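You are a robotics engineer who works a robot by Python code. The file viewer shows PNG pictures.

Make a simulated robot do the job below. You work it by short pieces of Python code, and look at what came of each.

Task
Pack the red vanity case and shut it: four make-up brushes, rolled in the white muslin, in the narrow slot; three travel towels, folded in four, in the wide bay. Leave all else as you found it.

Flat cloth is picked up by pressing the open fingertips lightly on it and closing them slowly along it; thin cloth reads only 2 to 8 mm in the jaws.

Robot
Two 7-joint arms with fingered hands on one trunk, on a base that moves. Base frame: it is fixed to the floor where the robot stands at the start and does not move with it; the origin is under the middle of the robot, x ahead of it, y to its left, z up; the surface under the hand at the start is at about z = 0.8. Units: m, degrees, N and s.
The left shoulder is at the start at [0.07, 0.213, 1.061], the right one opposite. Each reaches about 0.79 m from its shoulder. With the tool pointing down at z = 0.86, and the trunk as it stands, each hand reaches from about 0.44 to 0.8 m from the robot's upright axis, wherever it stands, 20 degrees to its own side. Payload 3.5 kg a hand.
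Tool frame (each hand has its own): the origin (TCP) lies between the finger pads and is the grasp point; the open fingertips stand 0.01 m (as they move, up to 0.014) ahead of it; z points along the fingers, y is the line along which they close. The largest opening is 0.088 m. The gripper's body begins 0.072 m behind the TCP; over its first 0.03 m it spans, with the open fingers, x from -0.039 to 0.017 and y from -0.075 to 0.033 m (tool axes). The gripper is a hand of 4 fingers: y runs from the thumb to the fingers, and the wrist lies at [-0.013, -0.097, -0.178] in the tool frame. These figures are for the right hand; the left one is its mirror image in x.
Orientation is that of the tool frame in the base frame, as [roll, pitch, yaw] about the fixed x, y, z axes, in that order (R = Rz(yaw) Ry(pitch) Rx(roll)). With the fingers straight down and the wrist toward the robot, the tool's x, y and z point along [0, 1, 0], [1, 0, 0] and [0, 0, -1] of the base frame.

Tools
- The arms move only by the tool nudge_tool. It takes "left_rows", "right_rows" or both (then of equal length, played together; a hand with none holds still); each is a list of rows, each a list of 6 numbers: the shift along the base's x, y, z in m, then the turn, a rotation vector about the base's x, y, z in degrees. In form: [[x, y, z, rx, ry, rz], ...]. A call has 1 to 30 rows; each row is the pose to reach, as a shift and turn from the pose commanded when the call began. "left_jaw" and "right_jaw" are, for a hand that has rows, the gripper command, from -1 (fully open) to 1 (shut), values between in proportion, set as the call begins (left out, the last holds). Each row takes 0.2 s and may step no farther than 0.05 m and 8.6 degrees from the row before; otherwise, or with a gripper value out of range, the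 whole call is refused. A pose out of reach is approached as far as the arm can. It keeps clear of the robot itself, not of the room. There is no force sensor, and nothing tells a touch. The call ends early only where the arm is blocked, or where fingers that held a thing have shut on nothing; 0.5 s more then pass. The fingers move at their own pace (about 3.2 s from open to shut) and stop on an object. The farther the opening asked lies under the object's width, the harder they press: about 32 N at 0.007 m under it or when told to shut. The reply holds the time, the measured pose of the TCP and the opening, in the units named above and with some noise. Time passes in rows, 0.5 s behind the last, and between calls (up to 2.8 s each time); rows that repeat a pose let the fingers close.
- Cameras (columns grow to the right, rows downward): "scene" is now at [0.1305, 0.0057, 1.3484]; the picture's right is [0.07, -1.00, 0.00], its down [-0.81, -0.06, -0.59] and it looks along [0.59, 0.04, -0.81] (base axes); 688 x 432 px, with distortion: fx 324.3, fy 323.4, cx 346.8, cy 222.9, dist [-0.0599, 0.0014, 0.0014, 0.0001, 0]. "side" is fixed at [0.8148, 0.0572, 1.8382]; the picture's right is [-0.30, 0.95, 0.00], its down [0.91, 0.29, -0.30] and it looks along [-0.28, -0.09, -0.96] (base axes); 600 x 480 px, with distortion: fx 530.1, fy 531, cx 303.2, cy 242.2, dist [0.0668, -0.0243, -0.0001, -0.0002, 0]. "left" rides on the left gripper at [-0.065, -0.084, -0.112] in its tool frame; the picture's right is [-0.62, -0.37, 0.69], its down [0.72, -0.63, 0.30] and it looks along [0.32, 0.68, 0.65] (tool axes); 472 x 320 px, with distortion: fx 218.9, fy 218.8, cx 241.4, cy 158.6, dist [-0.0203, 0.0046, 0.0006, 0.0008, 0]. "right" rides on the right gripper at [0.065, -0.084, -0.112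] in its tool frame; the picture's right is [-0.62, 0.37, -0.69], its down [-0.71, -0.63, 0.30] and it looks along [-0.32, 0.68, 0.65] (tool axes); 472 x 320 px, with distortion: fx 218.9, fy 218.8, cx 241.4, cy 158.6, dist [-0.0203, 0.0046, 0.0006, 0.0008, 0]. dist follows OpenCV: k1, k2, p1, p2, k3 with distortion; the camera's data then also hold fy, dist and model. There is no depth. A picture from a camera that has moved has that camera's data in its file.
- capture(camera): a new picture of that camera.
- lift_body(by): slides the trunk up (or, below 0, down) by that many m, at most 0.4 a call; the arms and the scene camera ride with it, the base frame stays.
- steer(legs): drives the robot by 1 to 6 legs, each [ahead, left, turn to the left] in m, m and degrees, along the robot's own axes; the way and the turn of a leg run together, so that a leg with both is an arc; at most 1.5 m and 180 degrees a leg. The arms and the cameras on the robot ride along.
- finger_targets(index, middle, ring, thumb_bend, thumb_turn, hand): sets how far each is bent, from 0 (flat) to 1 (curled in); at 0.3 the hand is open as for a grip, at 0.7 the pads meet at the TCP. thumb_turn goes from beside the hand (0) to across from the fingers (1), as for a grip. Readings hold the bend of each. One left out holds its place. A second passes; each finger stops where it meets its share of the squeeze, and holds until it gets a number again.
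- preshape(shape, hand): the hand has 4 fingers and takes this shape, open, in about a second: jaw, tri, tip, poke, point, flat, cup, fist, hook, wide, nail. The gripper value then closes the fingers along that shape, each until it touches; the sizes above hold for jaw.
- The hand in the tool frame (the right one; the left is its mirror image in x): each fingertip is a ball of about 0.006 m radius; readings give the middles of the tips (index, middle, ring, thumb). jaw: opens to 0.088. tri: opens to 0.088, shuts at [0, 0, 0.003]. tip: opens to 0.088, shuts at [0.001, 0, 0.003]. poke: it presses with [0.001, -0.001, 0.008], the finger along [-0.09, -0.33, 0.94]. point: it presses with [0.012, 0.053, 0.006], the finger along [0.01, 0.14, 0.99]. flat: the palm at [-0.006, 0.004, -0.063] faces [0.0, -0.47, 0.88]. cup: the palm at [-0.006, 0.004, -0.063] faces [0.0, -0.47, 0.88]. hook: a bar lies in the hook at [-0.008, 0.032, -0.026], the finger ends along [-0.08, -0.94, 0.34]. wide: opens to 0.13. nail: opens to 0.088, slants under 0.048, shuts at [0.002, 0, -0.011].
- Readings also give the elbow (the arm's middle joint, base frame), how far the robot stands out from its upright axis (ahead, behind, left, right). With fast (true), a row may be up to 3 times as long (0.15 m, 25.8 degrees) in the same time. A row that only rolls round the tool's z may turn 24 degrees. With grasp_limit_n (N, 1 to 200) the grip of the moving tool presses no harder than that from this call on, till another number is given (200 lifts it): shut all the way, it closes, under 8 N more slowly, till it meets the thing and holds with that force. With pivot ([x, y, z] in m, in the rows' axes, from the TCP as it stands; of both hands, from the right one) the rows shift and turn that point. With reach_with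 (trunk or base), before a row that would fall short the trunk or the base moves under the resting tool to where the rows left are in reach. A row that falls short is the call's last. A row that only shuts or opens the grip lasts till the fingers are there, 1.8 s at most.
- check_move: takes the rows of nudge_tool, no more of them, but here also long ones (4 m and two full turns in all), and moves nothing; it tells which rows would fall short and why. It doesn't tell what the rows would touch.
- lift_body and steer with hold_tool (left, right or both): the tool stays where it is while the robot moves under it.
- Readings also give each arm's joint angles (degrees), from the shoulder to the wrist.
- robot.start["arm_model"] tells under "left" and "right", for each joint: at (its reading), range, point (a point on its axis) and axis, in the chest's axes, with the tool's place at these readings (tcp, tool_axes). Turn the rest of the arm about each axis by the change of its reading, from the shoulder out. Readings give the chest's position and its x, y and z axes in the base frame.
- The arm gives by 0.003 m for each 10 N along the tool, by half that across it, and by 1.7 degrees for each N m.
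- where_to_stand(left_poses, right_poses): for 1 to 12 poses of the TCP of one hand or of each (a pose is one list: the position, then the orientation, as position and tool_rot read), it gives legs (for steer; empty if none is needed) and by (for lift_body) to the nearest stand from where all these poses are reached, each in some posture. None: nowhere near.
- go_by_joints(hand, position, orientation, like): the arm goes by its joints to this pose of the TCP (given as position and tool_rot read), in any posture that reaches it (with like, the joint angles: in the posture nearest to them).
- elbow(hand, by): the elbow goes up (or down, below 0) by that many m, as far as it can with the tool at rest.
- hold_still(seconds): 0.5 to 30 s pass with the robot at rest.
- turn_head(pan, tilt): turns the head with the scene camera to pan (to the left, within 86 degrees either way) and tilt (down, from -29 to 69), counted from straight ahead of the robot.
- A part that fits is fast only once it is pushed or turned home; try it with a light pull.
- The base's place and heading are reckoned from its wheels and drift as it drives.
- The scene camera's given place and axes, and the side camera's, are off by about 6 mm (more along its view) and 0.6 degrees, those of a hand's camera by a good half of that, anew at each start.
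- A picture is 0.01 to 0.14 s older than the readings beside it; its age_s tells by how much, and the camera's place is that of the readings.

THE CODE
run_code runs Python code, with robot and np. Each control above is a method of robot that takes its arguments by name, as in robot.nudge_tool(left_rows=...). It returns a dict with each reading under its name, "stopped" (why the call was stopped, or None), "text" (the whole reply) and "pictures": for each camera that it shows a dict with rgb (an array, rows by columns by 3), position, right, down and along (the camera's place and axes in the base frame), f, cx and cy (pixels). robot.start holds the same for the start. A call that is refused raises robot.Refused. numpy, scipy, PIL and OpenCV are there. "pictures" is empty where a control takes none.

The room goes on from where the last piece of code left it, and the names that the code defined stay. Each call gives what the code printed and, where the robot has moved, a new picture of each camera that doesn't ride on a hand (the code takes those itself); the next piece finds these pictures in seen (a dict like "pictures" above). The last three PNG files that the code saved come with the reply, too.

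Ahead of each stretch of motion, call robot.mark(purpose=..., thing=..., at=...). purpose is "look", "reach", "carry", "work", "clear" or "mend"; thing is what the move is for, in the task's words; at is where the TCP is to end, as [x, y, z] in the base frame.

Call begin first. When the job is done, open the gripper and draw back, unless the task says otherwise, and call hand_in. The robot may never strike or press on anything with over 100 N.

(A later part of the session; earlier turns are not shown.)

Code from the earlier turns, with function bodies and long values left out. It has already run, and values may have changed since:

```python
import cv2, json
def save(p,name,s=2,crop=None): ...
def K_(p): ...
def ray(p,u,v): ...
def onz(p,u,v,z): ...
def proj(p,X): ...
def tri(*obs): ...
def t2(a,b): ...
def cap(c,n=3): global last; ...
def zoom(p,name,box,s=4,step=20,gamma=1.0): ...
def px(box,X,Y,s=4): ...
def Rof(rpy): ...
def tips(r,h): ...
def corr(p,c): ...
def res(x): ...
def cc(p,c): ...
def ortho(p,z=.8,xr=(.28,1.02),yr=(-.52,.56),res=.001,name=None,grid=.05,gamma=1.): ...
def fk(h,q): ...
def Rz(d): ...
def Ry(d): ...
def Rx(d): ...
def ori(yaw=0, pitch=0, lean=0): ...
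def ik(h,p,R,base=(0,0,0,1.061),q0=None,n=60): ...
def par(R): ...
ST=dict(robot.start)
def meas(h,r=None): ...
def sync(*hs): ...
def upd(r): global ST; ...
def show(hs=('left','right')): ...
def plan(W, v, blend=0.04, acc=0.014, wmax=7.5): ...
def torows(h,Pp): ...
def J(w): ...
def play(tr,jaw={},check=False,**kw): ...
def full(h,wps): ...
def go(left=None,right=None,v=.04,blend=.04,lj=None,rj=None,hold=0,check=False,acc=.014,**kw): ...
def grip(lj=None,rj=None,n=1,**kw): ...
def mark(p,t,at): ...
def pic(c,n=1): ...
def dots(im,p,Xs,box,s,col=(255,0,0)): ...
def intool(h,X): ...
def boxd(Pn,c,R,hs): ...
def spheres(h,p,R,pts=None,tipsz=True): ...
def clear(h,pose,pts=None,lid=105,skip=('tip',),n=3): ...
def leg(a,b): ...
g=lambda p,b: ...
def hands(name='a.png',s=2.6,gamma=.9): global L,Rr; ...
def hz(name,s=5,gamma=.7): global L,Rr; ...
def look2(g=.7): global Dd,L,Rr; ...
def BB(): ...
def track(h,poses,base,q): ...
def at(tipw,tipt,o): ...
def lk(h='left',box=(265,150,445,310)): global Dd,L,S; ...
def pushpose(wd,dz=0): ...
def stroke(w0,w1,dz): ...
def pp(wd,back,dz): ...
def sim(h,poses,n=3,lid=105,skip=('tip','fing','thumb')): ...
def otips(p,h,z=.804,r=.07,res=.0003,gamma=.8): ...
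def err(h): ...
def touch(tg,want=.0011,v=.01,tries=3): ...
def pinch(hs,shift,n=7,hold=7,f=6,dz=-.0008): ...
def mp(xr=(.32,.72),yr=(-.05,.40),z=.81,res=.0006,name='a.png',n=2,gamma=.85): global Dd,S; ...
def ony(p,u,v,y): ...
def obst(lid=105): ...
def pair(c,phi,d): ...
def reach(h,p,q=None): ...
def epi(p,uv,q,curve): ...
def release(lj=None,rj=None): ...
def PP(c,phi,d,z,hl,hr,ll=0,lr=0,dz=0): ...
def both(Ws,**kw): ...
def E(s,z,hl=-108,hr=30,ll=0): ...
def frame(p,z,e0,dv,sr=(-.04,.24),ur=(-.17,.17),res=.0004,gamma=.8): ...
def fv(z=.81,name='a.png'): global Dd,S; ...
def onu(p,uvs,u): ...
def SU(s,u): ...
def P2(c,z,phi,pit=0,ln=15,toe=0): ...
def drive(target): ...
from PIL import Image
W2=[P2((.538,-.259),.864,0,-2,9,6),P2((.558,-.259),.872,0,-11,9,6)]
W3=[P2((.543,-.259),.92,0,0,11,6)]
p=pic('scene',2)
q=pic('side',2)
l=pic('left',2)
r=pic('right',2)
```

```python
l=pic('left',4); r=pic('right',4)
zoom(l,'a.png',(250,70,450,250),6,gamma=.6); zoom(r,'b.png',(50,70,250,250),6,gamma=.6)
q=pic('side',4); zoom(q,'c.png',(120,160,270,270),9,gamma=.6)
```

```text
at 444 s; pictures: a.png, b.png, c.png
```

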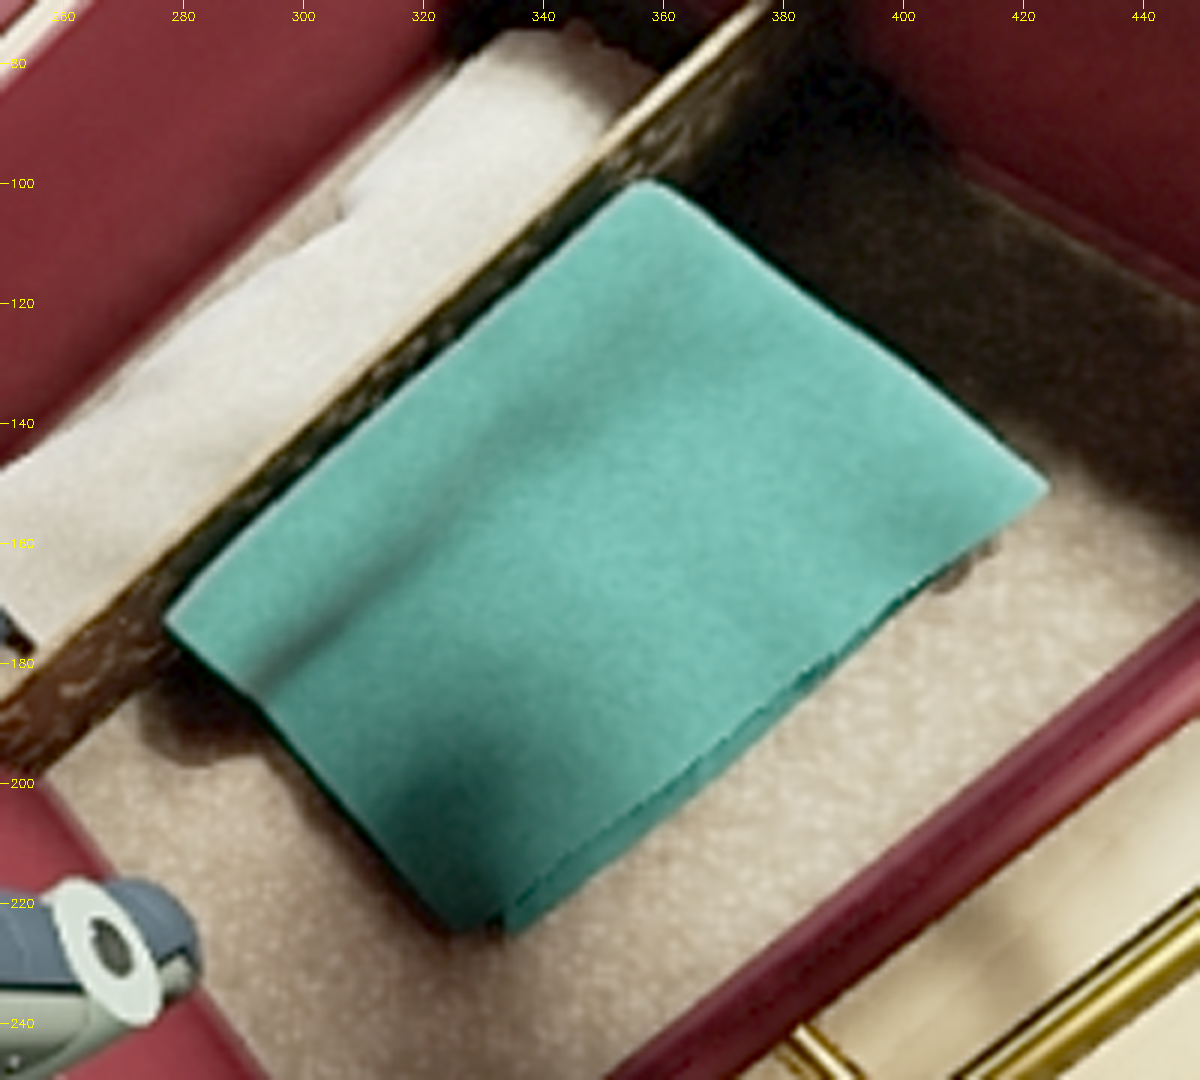

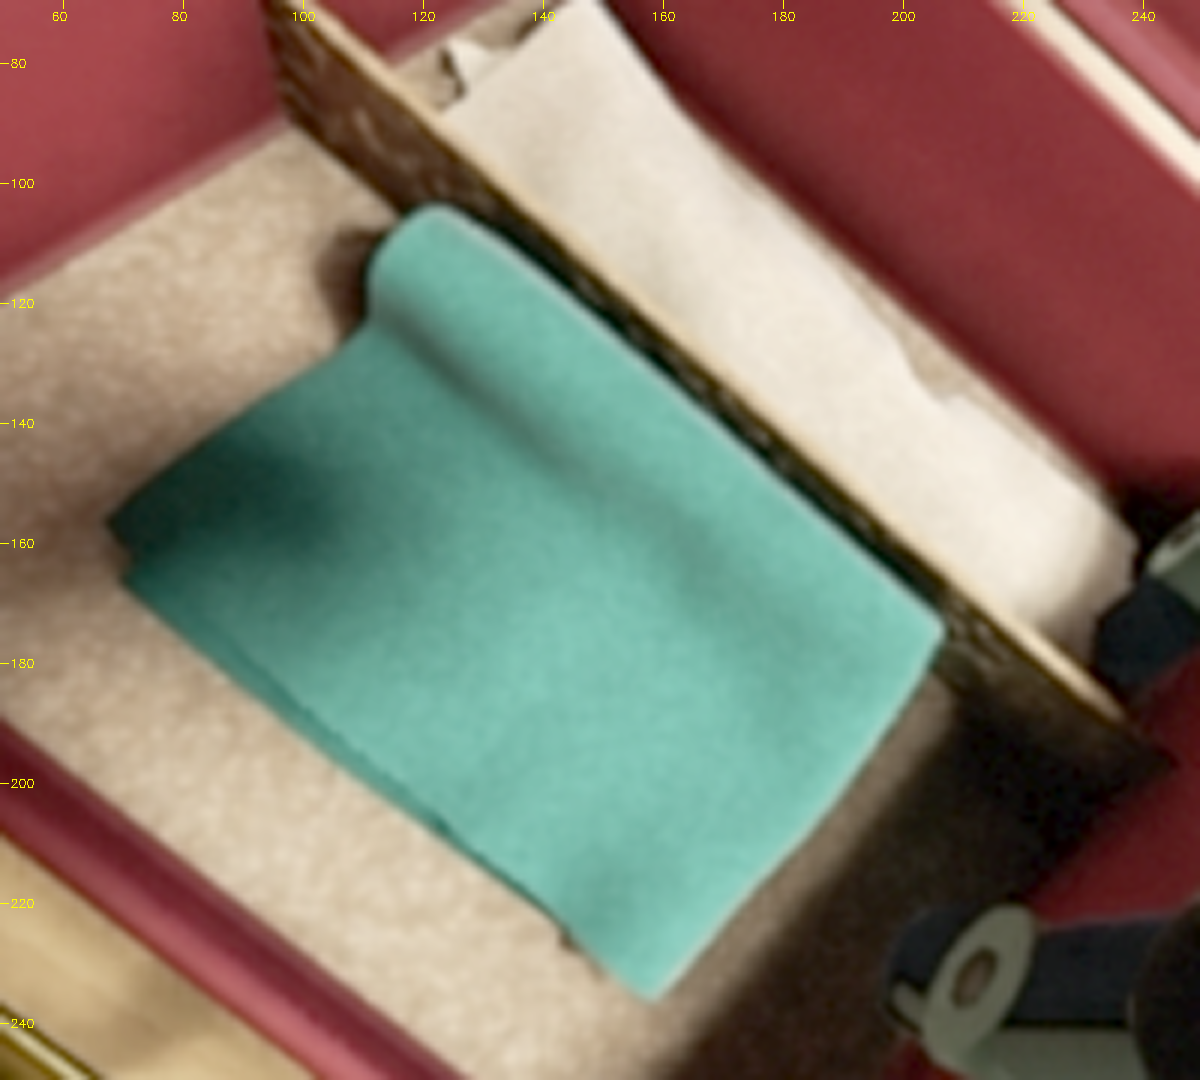

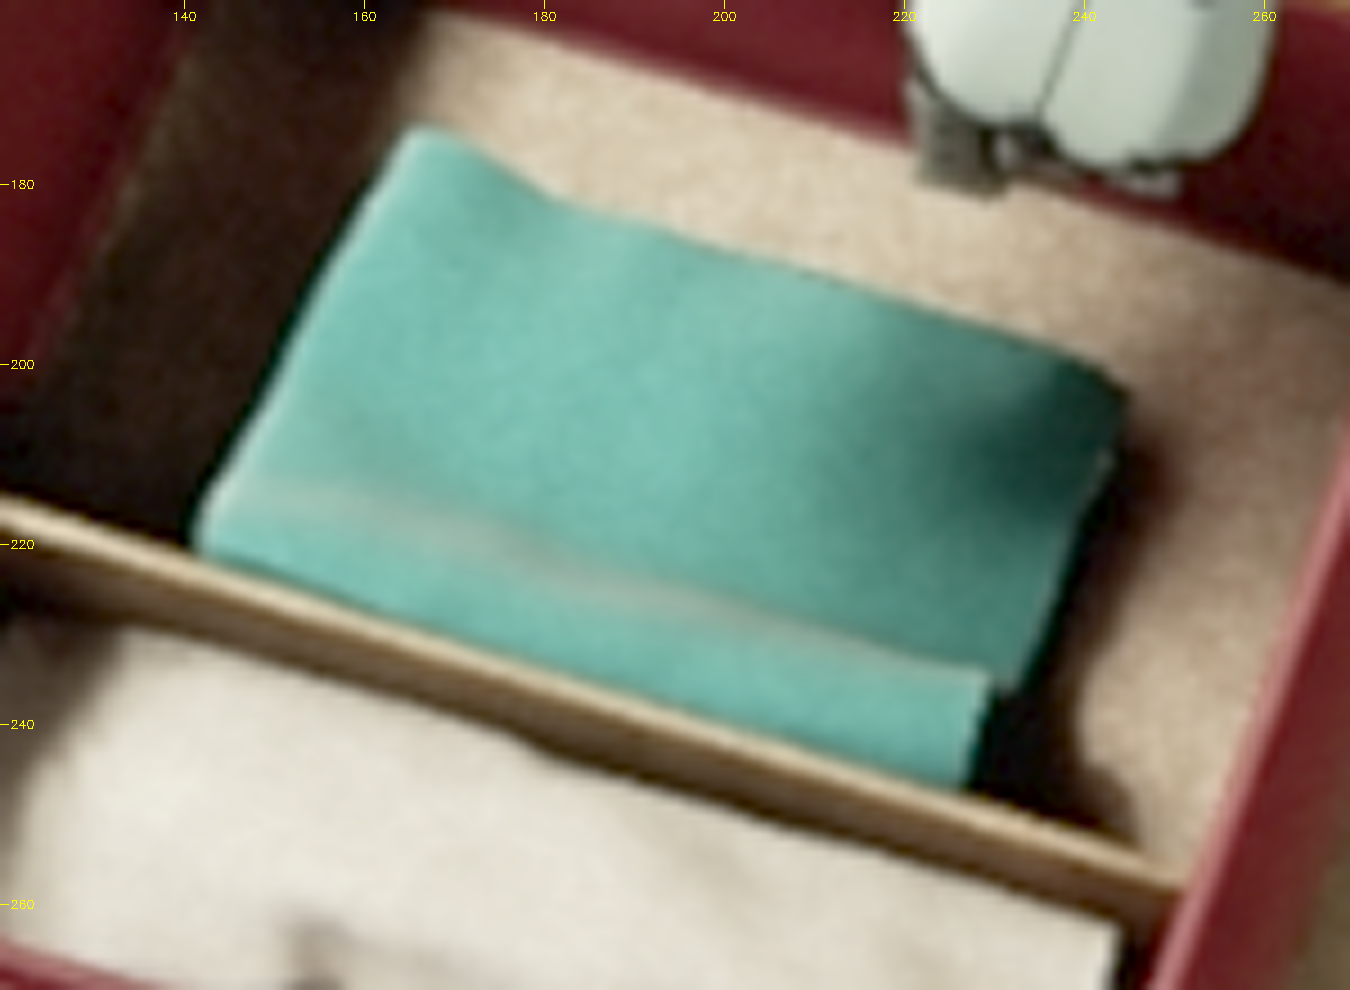

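```python
W4=[P2((.505,-.259),.93,0,16,11,6),P2((.503,-.259),.828,0,16,10,6),P2((.483,-.259),.828,0,20,10,6),P2((.49,-.259),.90,0,20,11,6)]
sim('left',[w[0] for w in W4],skip=('tip',)); sim('right',[w[1] for w in W4],skip=('tip',))
r_=both(W4[:2],check=True)
print(tips(ST,'left'),meas('left'))
```

```text
left [0.505, -0.192, 0.93, -6.0, 16.0, -11.0] e 0.0 [129, -6, 43, 97, 29, -11, 13] elb [0.33 0.03 1.32] (0.056, 'lwall', 'fing')
left [0.503, -0.192, 0.828, -6.0, 16.0, -10.0] e 0.0 [114, -11, 37, 92, 26, -1, 12] elb [0.36 0.01 1.25] (0.017, 'lwall', 'flange')
left [0.483, -0.192, 0.828, -6.0, 20.0, -10.0] e 0.0 [115, -10, 39, 93, 27, -4, 13] elb [0.36 0.01 1.25] (0.013, 'front', 'cam')
left [0.49, -0.192, 0.9, -6.0, 20.0, -11.0] e 0.0 [125, -6, 43, 96, 29, -11, 14] elb [0.35 0.02 1.3 ] (0.023, 'front', 'flange')
right [0.505, -0.326, 0.93, 6.0, 16.0, 11.0] e 0.0 [128, 43, 43, 112, 43, -4, -24] elb [ 0.29 -0.54  1.28] (0.051, 'rwall', 'fing')
right [0.503, -0.326, 0.828, 6.0, 16.0, 10.0] e 0.0 [113, 40, 40, 108, 33, 7, -29] elb [ 0.33 -0.53  1.22] (0.012, 'rwall', 'flange')
right [0.483, -0.326, 0.828, 6.0, 20.0, 10.0] e 0.0 [114, 40, 40, 110, 36, 4, -27] elb [ 0.33 -0.53  1.23] (0.012, 'rwall', 'flange')
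right [0.49, -0.326, 0.9, 6.0, 20.0, 11.0] e 0.0 [124, 42, 42, 112, 43, -4, -24] elb [ 0.3  -0.53  1.26] (0.02, 'rwall', 'flange')
9 rows; every row is in reach
left fingertips at the last pose, as now bent (base frame): [[0.525, -0.194, 0.819], [0.512, -0.178, 0.866], [0.512, -0.163, 0.87], [0.479, -0.189, 0.833]]
right fingertips at the last pose, as now bent (base frame): [[0.525, -0.323, 0.819], [0.512, -0.339, 0.866], [0.511, -0.354, 0.87], [0.478, -0.329, 0.833]]
[[ 0.511743   -0.16230813  1.05311562]
 [ 0.49591951 -0.14412909  1.09722004]
 [ 0.49488465 -0.12828152  1.10054174]
 [ 0.4649194  -0.15818511  1.06431303]] [  0.4898      -0.1601       1.0605      -4.05951948  12.0470213
 -13.91235458]
at 444 s; pictures: scene, side
```

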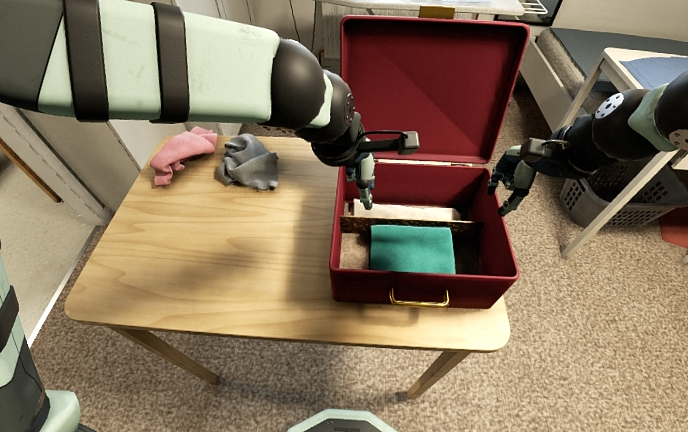

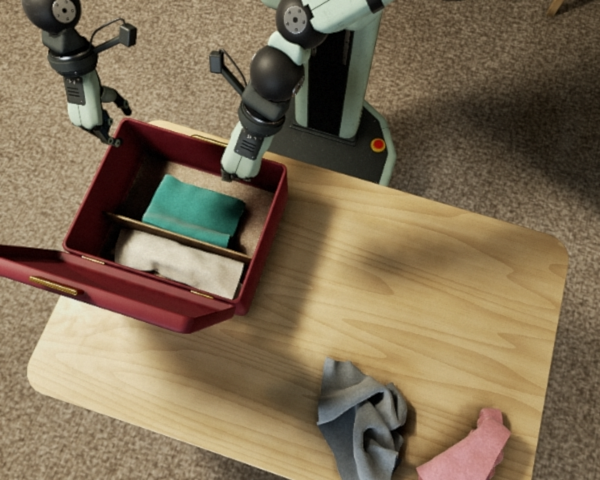

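```python
def P3(x,z,pi,ln=10,toe=6,y=-.259,dl=.002):
    a,b=P2((x,y),z,0,pi,ln,toe);a[2]+=dl;return a,b
mark('work','teal travel towel',[.488,-.259,.831])
both([P3(.507,.93,16,11),P3(.507,.8305,16)],v=[.045,.02])
show()
both([P3(.488,.8305,16)],v=.007)
show()
mark('clear','teal travel towel',[.49,-.259,1.06])
both([P3(.492,.90,18,11),([.48,-.16,1.04,-4,12,-14],[.48,-.35,1.04,4,12,14])],v=[.025,.045])
l=pic('left',3); r=pic('right',3); q=pic('side',3); p=pic('scene',2)
Image.fromarray(np.concatenate([l['rgb'],r['rgb']],1)).resize((1888,640)).save('a.png')
zoom(q,'c.png',(120,150,270,270),8,gamma=.7)
```

```text
left at [ 0.5077 -0.1915  0.8351] [ -6.   15.8 -10.3] err [0.7 0.  2.6] w 0.0364 q [116.0, -9.8, 37.1, 92.4, 25.8, -1.0, 11.9]
right at [ 0.5073 -0.3254  0.8326] [ 6.  15.8 10. ] err [0.3 1.1 2.1] w 0.0361 q [113.6, 39.2, 39.8, 107.8, 33.5, 6.5, -27.8]
t 446.7 base [0.0256, -0.139, 0.5] chest [0.0268, -0.1425, 1.1506] stopped None
left at [ 0.4899 -0.1912  0.8349] [ -5.9  15.6 -10.3] err [1.9 0.3 2.4] w 0.0351 q [117.2, -9.7, 38.0, 96.9, 26.4, 2.0, 14.0]
right at [ 0.4895 -0.3256  0.8327] [ 5.9 15.7 10.1] err [1.5 0.9 2.2] w 0.0364 q [114.8, 40.9, 38.9, 112.4, 33.7, 9.4, -26.9]
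t 447.7 base [0.0256, -0.139, 0.5] chest [0.0269, -0.1425, 1.1504] stopped None
at 450 s; pictures: scene, side, a.png, c.png
```

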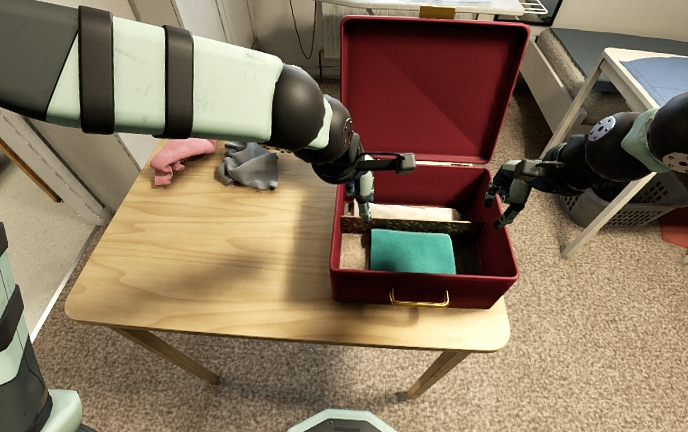

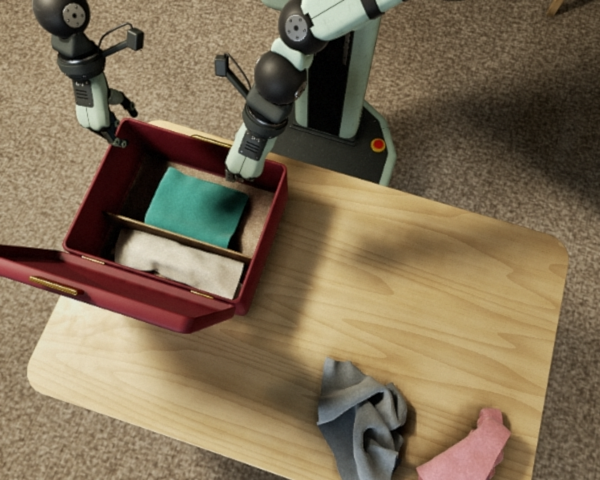

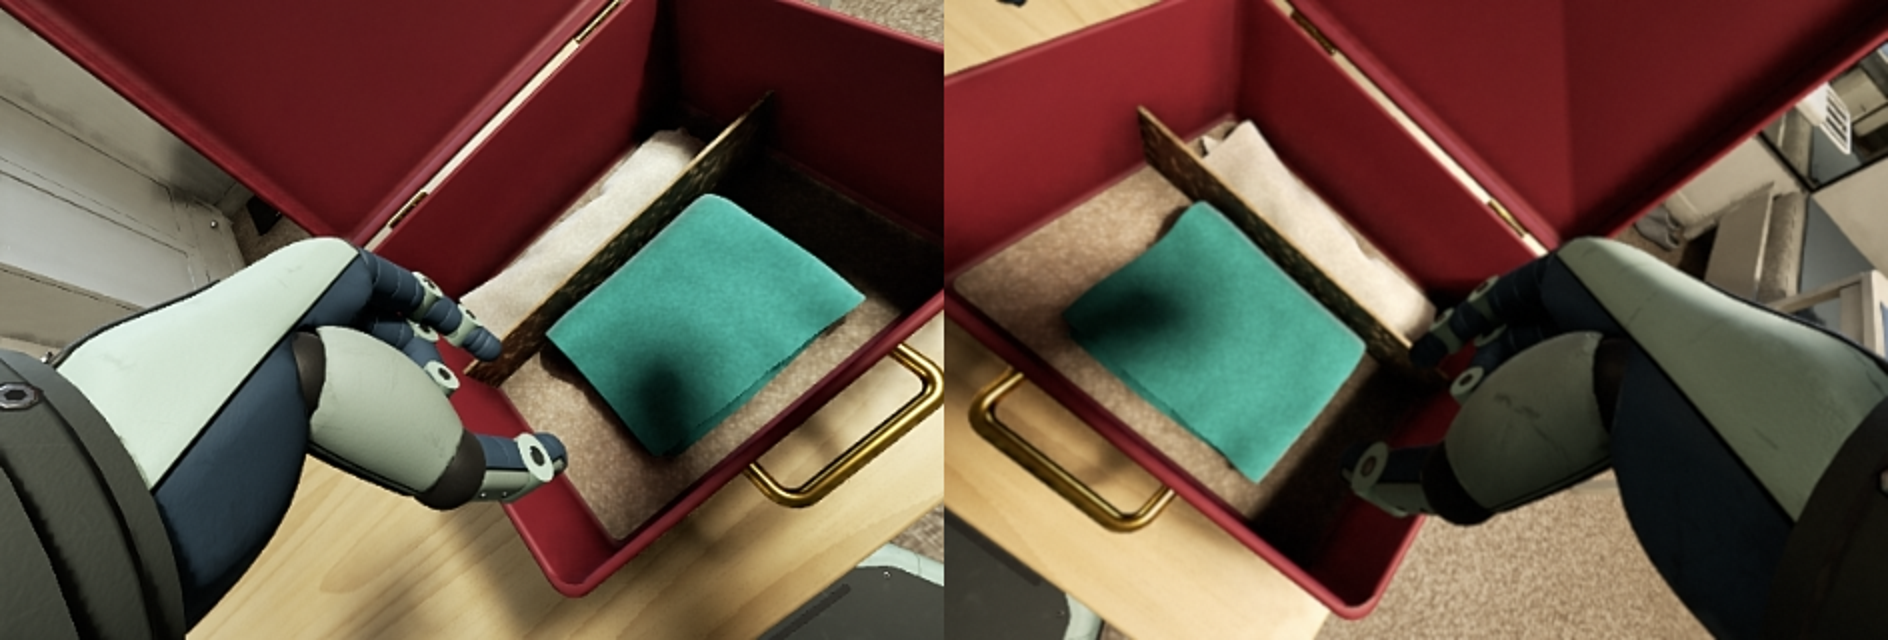

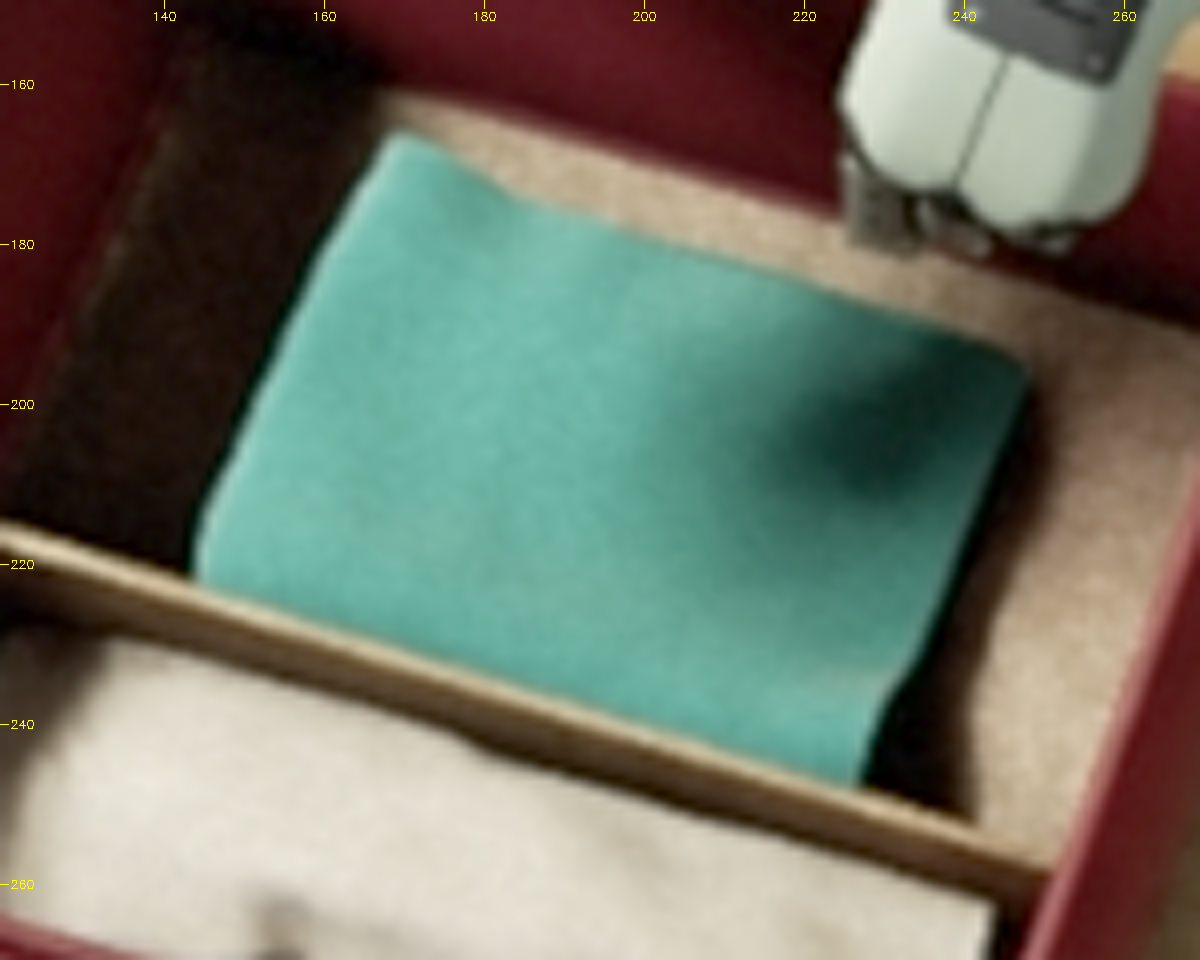

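```python
mark('reach','gray travel towel',[.48,.05,1.04])
drive([.0255,.072,0])
show()
p=pic('scene',3);q=pic('side',3);l=pic('left',2);r=pic('right',2)
Image.fromarray(np.concatenate([l['rgb'],r['rgb']],1)).resize((1888,640)).save('a.png')
```

```text
steer: None [0.021, 0.072, -0.0]
left at [0.4799 0.0482 1.04  ] [ -4.8  12.2 -14.1] err [0. 0. 0.] w 0.038 q [146.3, 7.0, 48.5, 110.5, 32.2, -15.1, 17.0]
right at [ 0.4782 -0.1417  1.04  ] [ 3.6 11.9 14.1] err [0. 0. 0.] w 0.0372 q [147.2, 52.5, 46.0, 119.2, 54.1, -14.0, -21.6]
t 452.1 base [0.021, 0.072, -0.0] chest [0.0272, 0.0697, 1.1508] stopped None
at 452 s; pictures: scene, side, a.png
```

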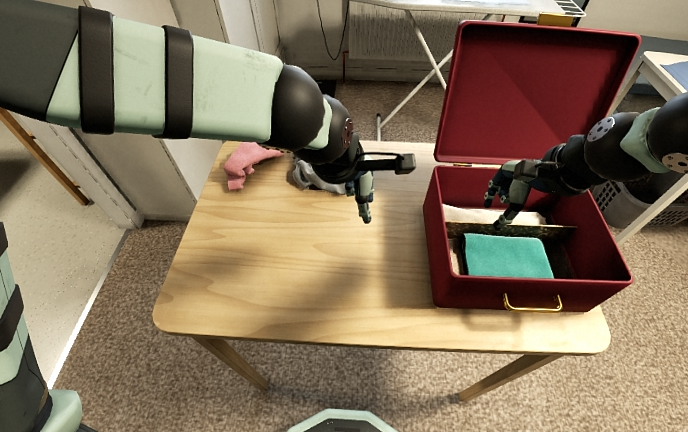

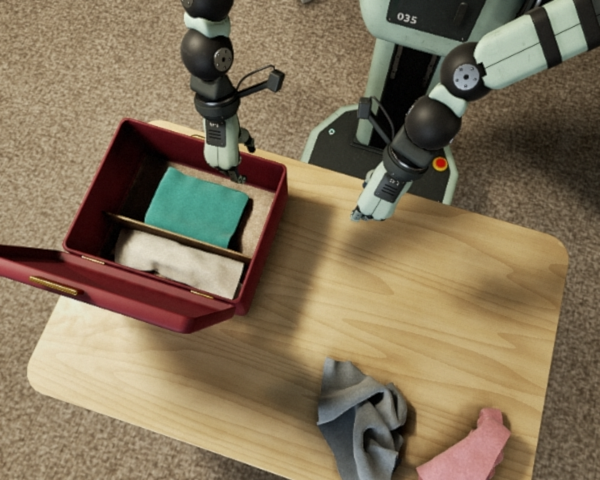

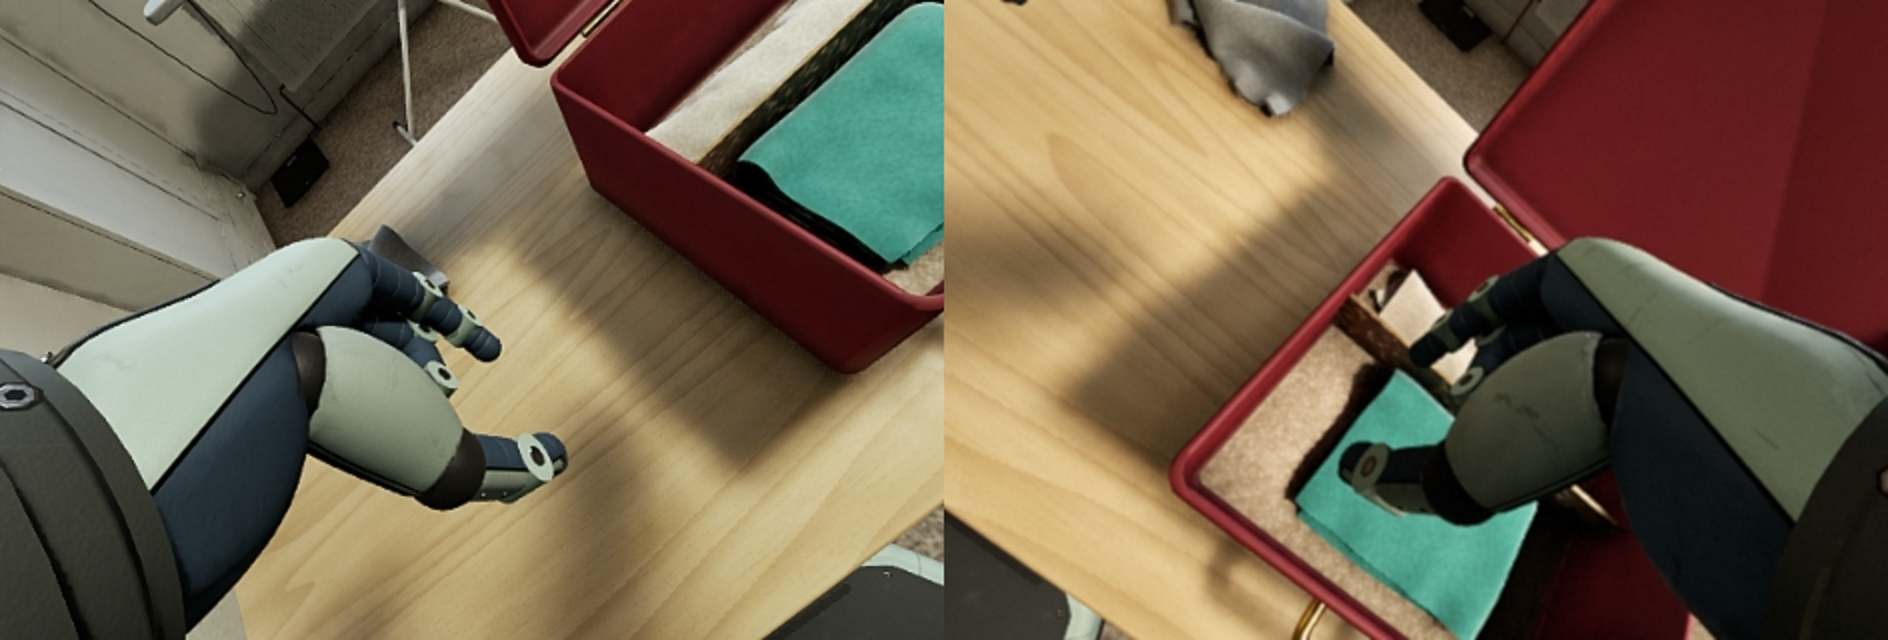

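```python
def ztips(p,box,s,hs=('left','right'),gamma=.7,extra=()):
    a=zoom(p,None,box,s,step=10,gamma=gamma)
    for h in hs:
        for t in tips(ST,h)[[0,3]]:
            u,v=proj(p,np.array([t]))[0];cv2.circle(a,(int((u-box[0]+.5)*s),int((v-box[1]+.5)*s)),int(s*2),(255,0,0),1)
    for t in extra:
        u,v=proj(p,np.array([t]))[0];cv2.circle(a,(int((u-box[0]+.5)*s),int((v-box[1]+.5)*s)),int(s*1.5),(255,255,0),1)
    return a
Image.fromarray(np.concatenate([ztips(q,(200,120,280,200),9),ztips(q,(330,170,410,250),9)],1)).save('a.png')
Image.fromarray(np.concatenate([zoom(r,None,(105,0,205,70),9,step=10,gamma=.8)[:630],zoom(q,None,(305,345,375,415),9,step=10,gamma=.8)[:630]],1)).save('b.png')
print(tri((r,(1280-944)/2,115/2),(q,326,357)))
print(onz(q,326,357,.81),onz(q,326,357,.82))
```

```text
(array([0.7127, 0.0739, 0.8203]), [0.0037, 0.0037])
[0.70994716 0.07733835 0.81      ] [0.71092906 0.07715081 0.82      ]
at 452 s; pictures: a.png, b.png
```

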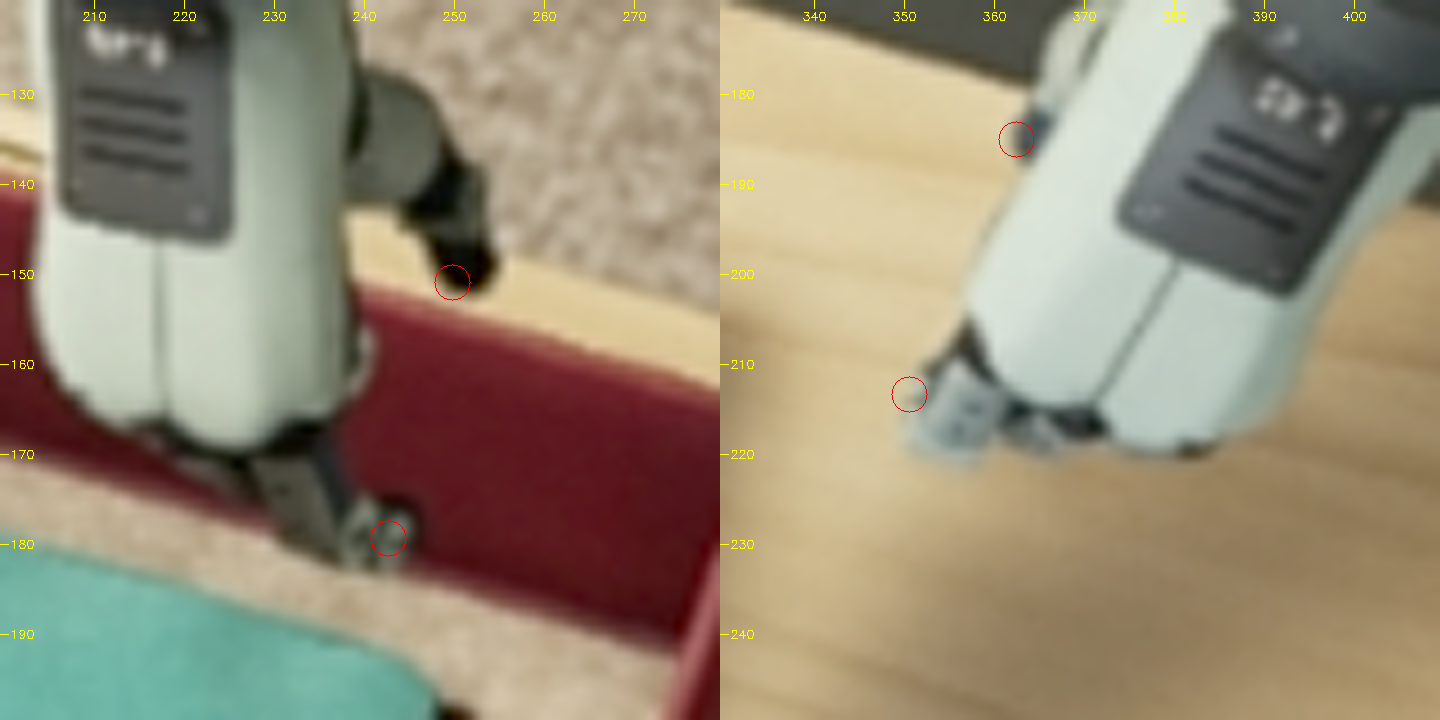

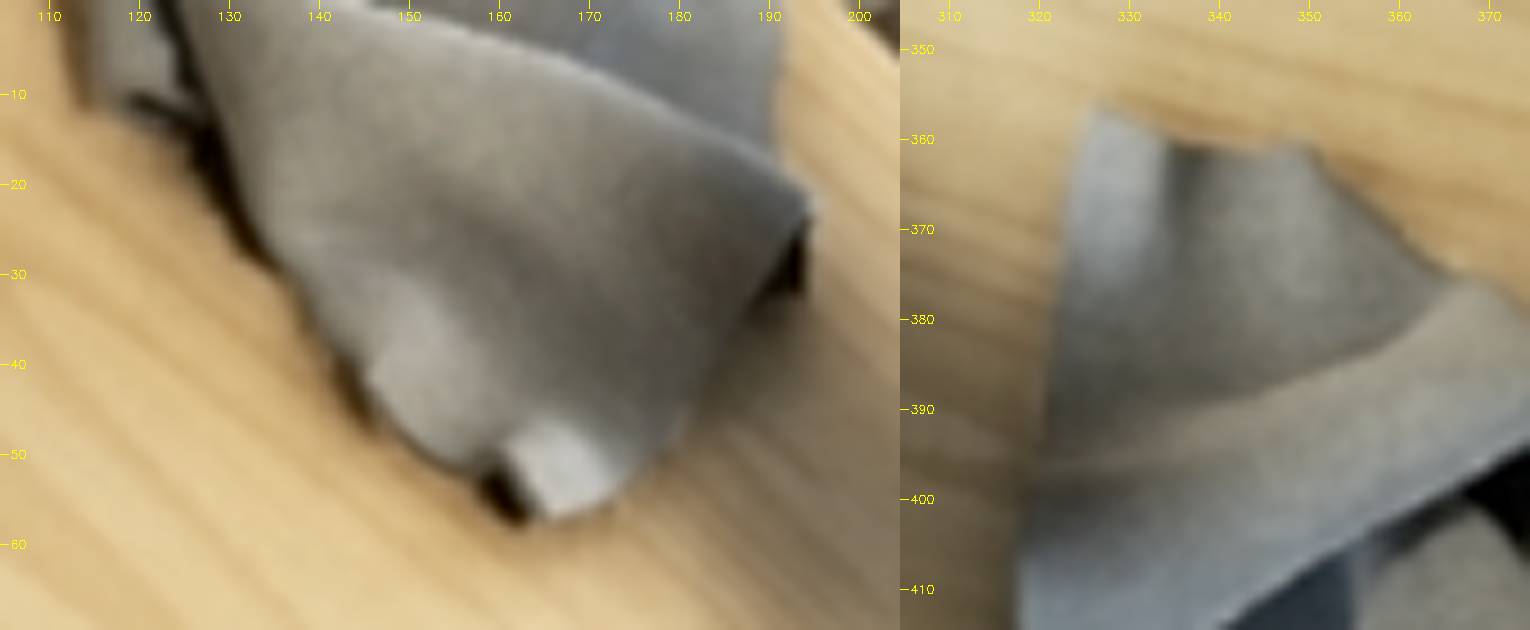

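```python
for hd,pi,ln in [(-60,0,0),(-60,0,15),(-60,0,25),(-75,0,25),(-45,0,10),(-45,0,0),(-20,0,0),(-45,-10,10),(-90,0,30)]:
    reach('left',[.728,.085,.814,hd,pi,ln])
```

```text
left [0.728, 0.085, 0.814, -60.0, 0.0, 0.0] e 0.0351 [77, -9, 33, 5, 0, -49, -65] [(0.021, 'table', 'fing'), (0.15, 'lwall', 'fing')]
left [0.728, 0.085, 0.814, -60.0, 0.0, 15.0] e 0.0042 [79, -11, 24, 11, 0, -35, -67] [(0.022, 'table', 'fing'), (0.143, 'lwall', 'fing')]
left [0.728, 0.085, 0.814, -60.0, 0.0, 25.0] e 0.0001 [90, -11, 14, 35, -3, -14, -61] [(0.022, 'table', 'fing'), (0.135, 'lwall', 'palm')]
left [0.728, 0.085, 0.814, -75.0, 0.0, 25.0] e 0.0002 [81, -8, 18, 19, -13, -29, -75] [(0.022, 'table', 'fing'), (0.136, 'lwall', 'fing')]
left [0.728, 0.085, 0.814, -45.0, 0.0, 10.0] e 0.003 [79, -13, 15, 11, 0, -33, -44] [(0.022, 'table', 'fing'), (0.148, 'lwall', 'palm')]
left [0.728, 0.085, 0.814, -45.0, 0.0, 0.0] e 0.0201 [77, -11, 25, 6, 0, -42, -47] [(0.021, 'table', 'fing'), (0.156, 'lwall', 'fing')]
left [0.728, 0.085, 0.814, -20.0, 0.0, 0.0] e 0.0012 [79, -15, 1, 11, 0, -32, -7] [(0.021, 'table', 'fing'), (0.12, 'lwall', 'cam')]
left [0.728, 0.085, 0.814, -45.0, -10.0, 10.0] e 0.0 [88, -6, 21, 36, -6, -11, -47] [(0.024, 'table', 'thumb'), (0.153, 'lwall', 'fing')]
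left [0.728, 0.085, 0.814, -90.0, 0.0, 30.0] e 0.0027 [76, -6, 43, 11, 0, -41, -114] [(0.021, 'table', 'fing'), (0.135, 'lwall', 'fing')]
at 452 s; pictures: none, as the robot has not moved
```

```python
o=[-55,-2,22]
W=[[.60,.08,.97,-25,3,3],[.722,.086,.852]+o]
sim('left',W+[[.728,.085,.814]+o]);r_=go(left=W+[[.728,.085,.814]+o],check=True)
mark('reach','gray travel towel',[.728,.085,.814])
if 'every row' in r_['text']: go(left=W,v=[.045,.035],blend=.06,lj=J(.04))
show(['left'])
L=pic('left',2);q=pic('side',2);p=pic('scene',2)
Image.fromarray(np.concatenate([zoom(L,None,(180,120,360,280),5,step=10,gamma=.8),otips(L,'left',.812,.06,.00015)[:800]],1)).save('a.png')
Image.fromarray(np.concatenate([ztips(p,(310,140,400,220),9,('left',)),ztips(q,(290,320,380,400),9,('left',))],1)).save('b.png')
```

```text
left [0.6, 0.08, 0.97, -25.0, 3.0, 3.0] e 0.0 [131, -2, 33, 88, 21, -10, -19] elb [0.33 0.26 1.32] (0.17, 'lwall', 'palm')
left [0.722, 0.086, 0.852, -55.0, -2.0, 22.0] e 0.0001 [99, -9, 17, 47, -1, -11, -55] elb [0.38 0.23 1.17] (0.084, 'table', 'thumb2')
left [0.728, 0.085, 0.814, -55.0, -2.0, 22.0] e 0.0 [90, -10, 15, 35, -2, -13, -57] elb [0.38 0.22 1.12] (0.046, 'table', 'thumb2')
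13 rows; every row is in reach
left fingertips at the last pose, as now bent (base frame): [[0.743, 0.066, 0.813], [0.718, 0.083, 0.854], [0.725, 0.092, 0.865], [0.714, 0.105, 0.812]]
left at [0.7221 0.0851 0.8517] [-55.3  -2.   22. ] err [ 0.1 -0.9 -0.3] w 0.0395 q [101.4, -8.6, 15.8, 51.6, -2.2, -8.4, -54.8]
t 455.1 base [0.021, 0.072, -0.0] chest [0.028, 0.0692, 1.1506] stopped None
at 455 s; pictures: scene, side, a.png, b.png
```

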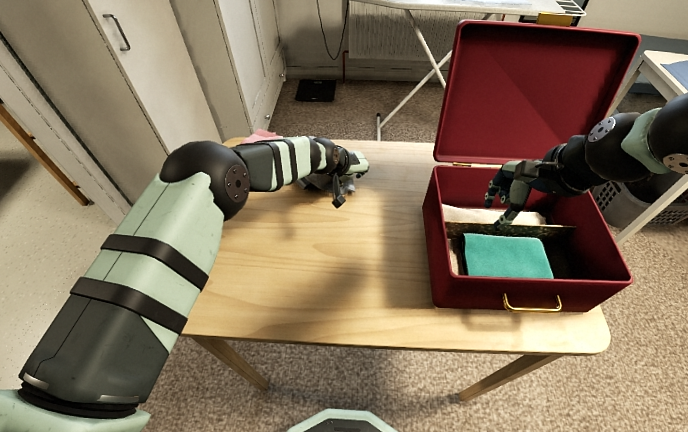

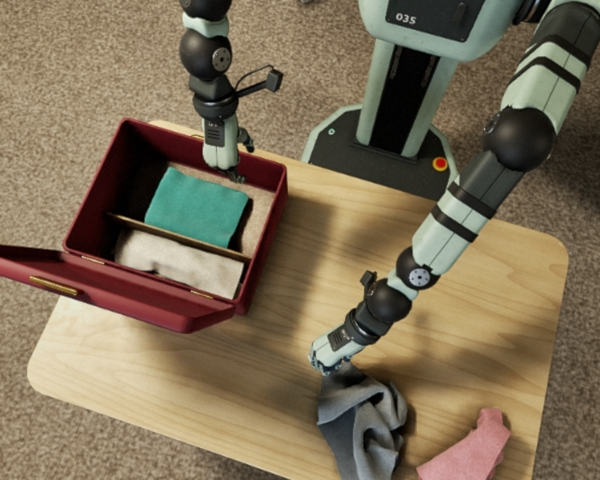

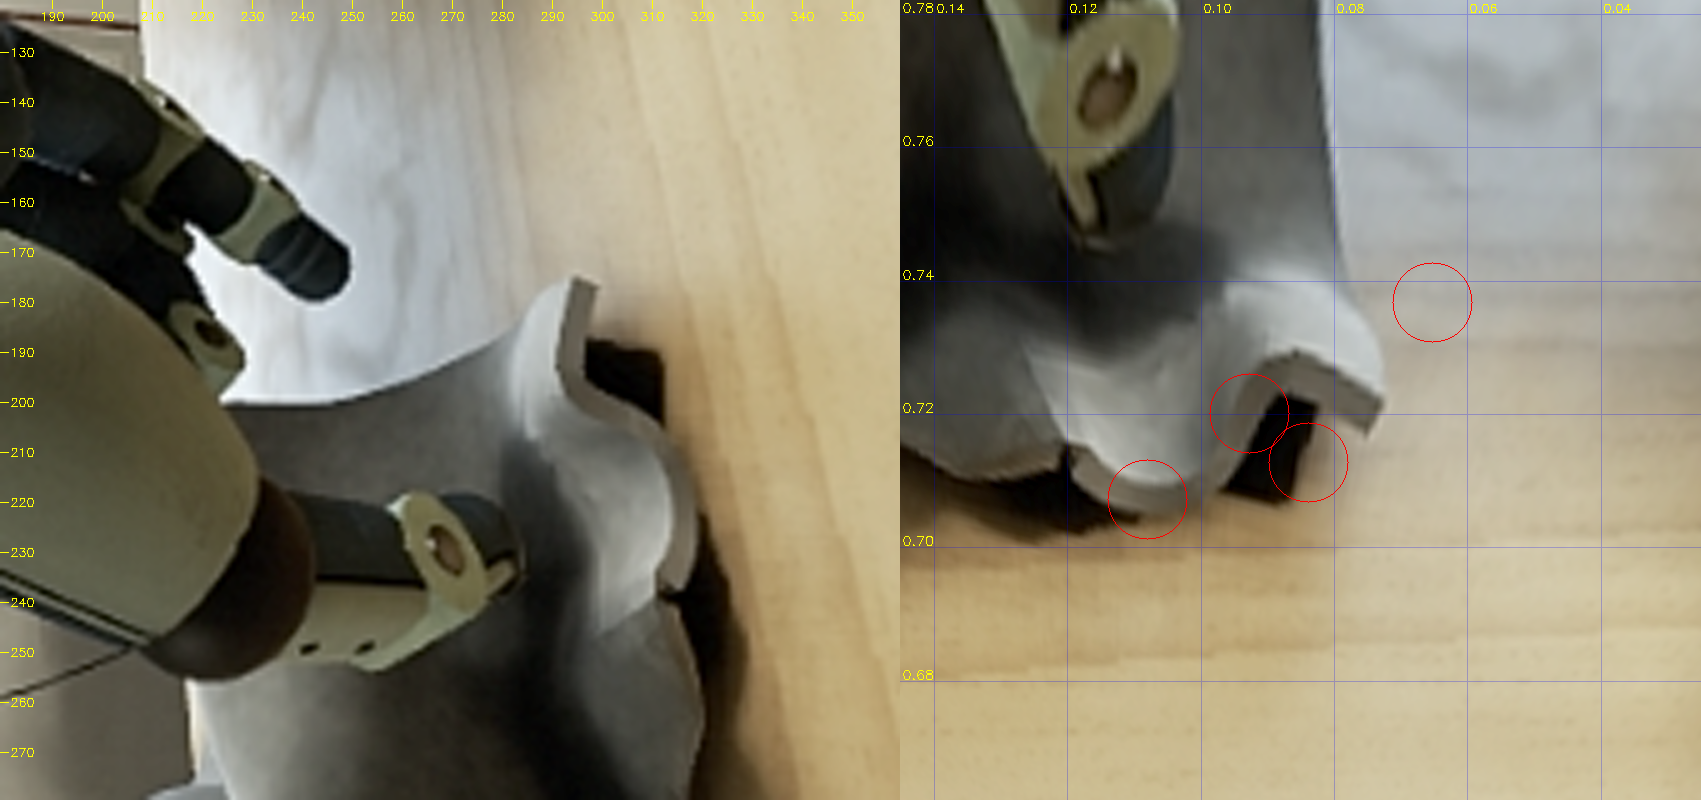

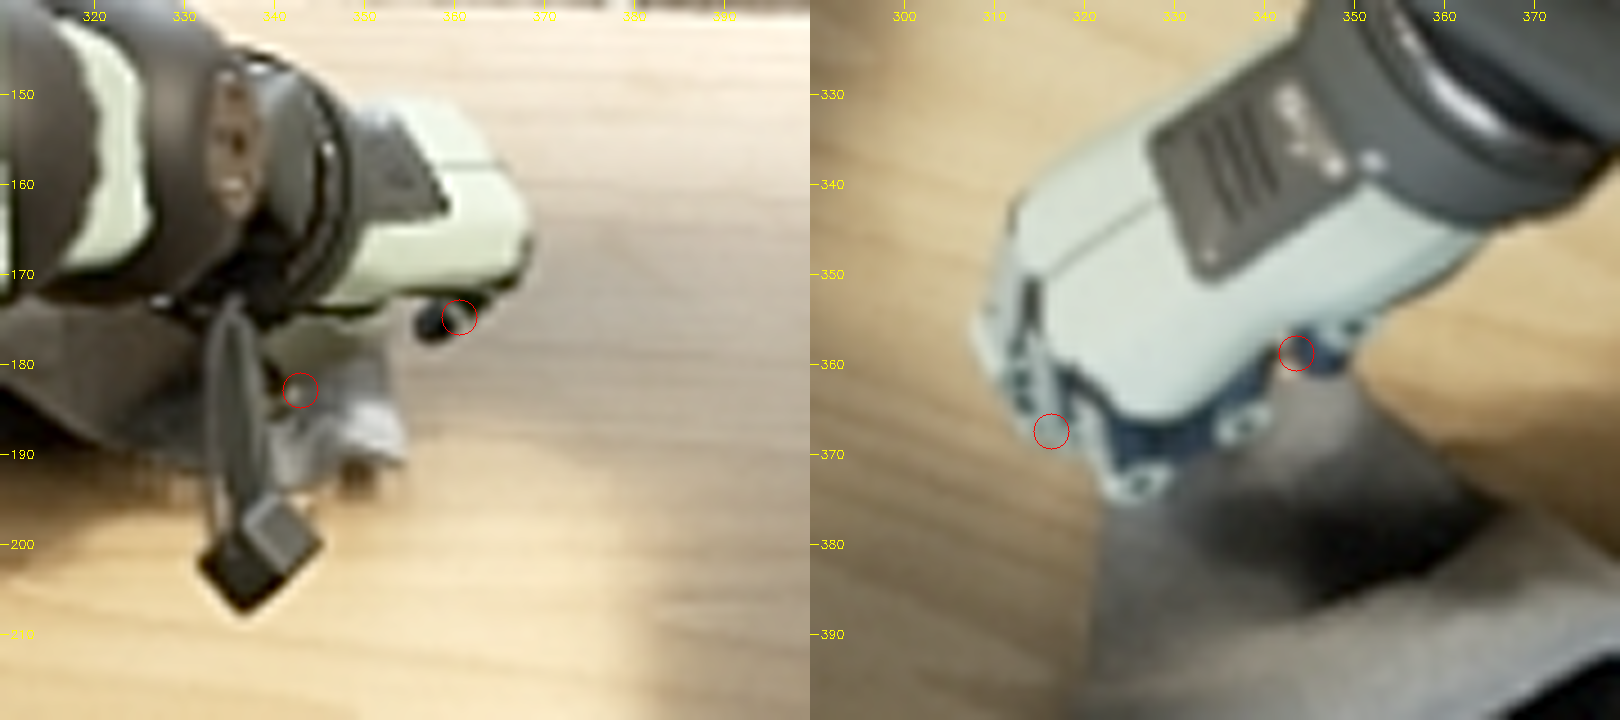

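```python
o=[-60,-2,24]
go(left=[[.7235,.088,.8155]+o],v=.016)
print(err('left'))
mark('work','gray travel towel',[.7235,.088,.8155])
pinch(['left'],0.0,n=4,hold=3,f=7,dz=0.001)
show(['left']);print(ST['left_fingertips'])
L=pic('left',2)
zoom(L,'a.png',(180,120,360,280),6,step=10,gamma=.8);
```

```text
[ 1.0e-04 -5.0e-04  1.3e-03]
left at [0.7239 0.0875 0.8171] [-59.8  -2.1  23.9] err [ 0.4 -0.5  0.6] w 0.0 q [94.7, -8.5, 13.3, 45.4, -6.6, -8.2, -59.2]
t 460.4 base [0.021, 0.072, -0.0] chest [0.0277, 0.0693, 1.1506] stopped None
[[-0.0025, 0.0066, 0.0045], [0.0069, -0.0026, -0.0486], [0.0208, -0.0041, -0.0549], [0.001, -0.0075, 0.0042]]
at 460 s; pictures: scene, side, a.png
```

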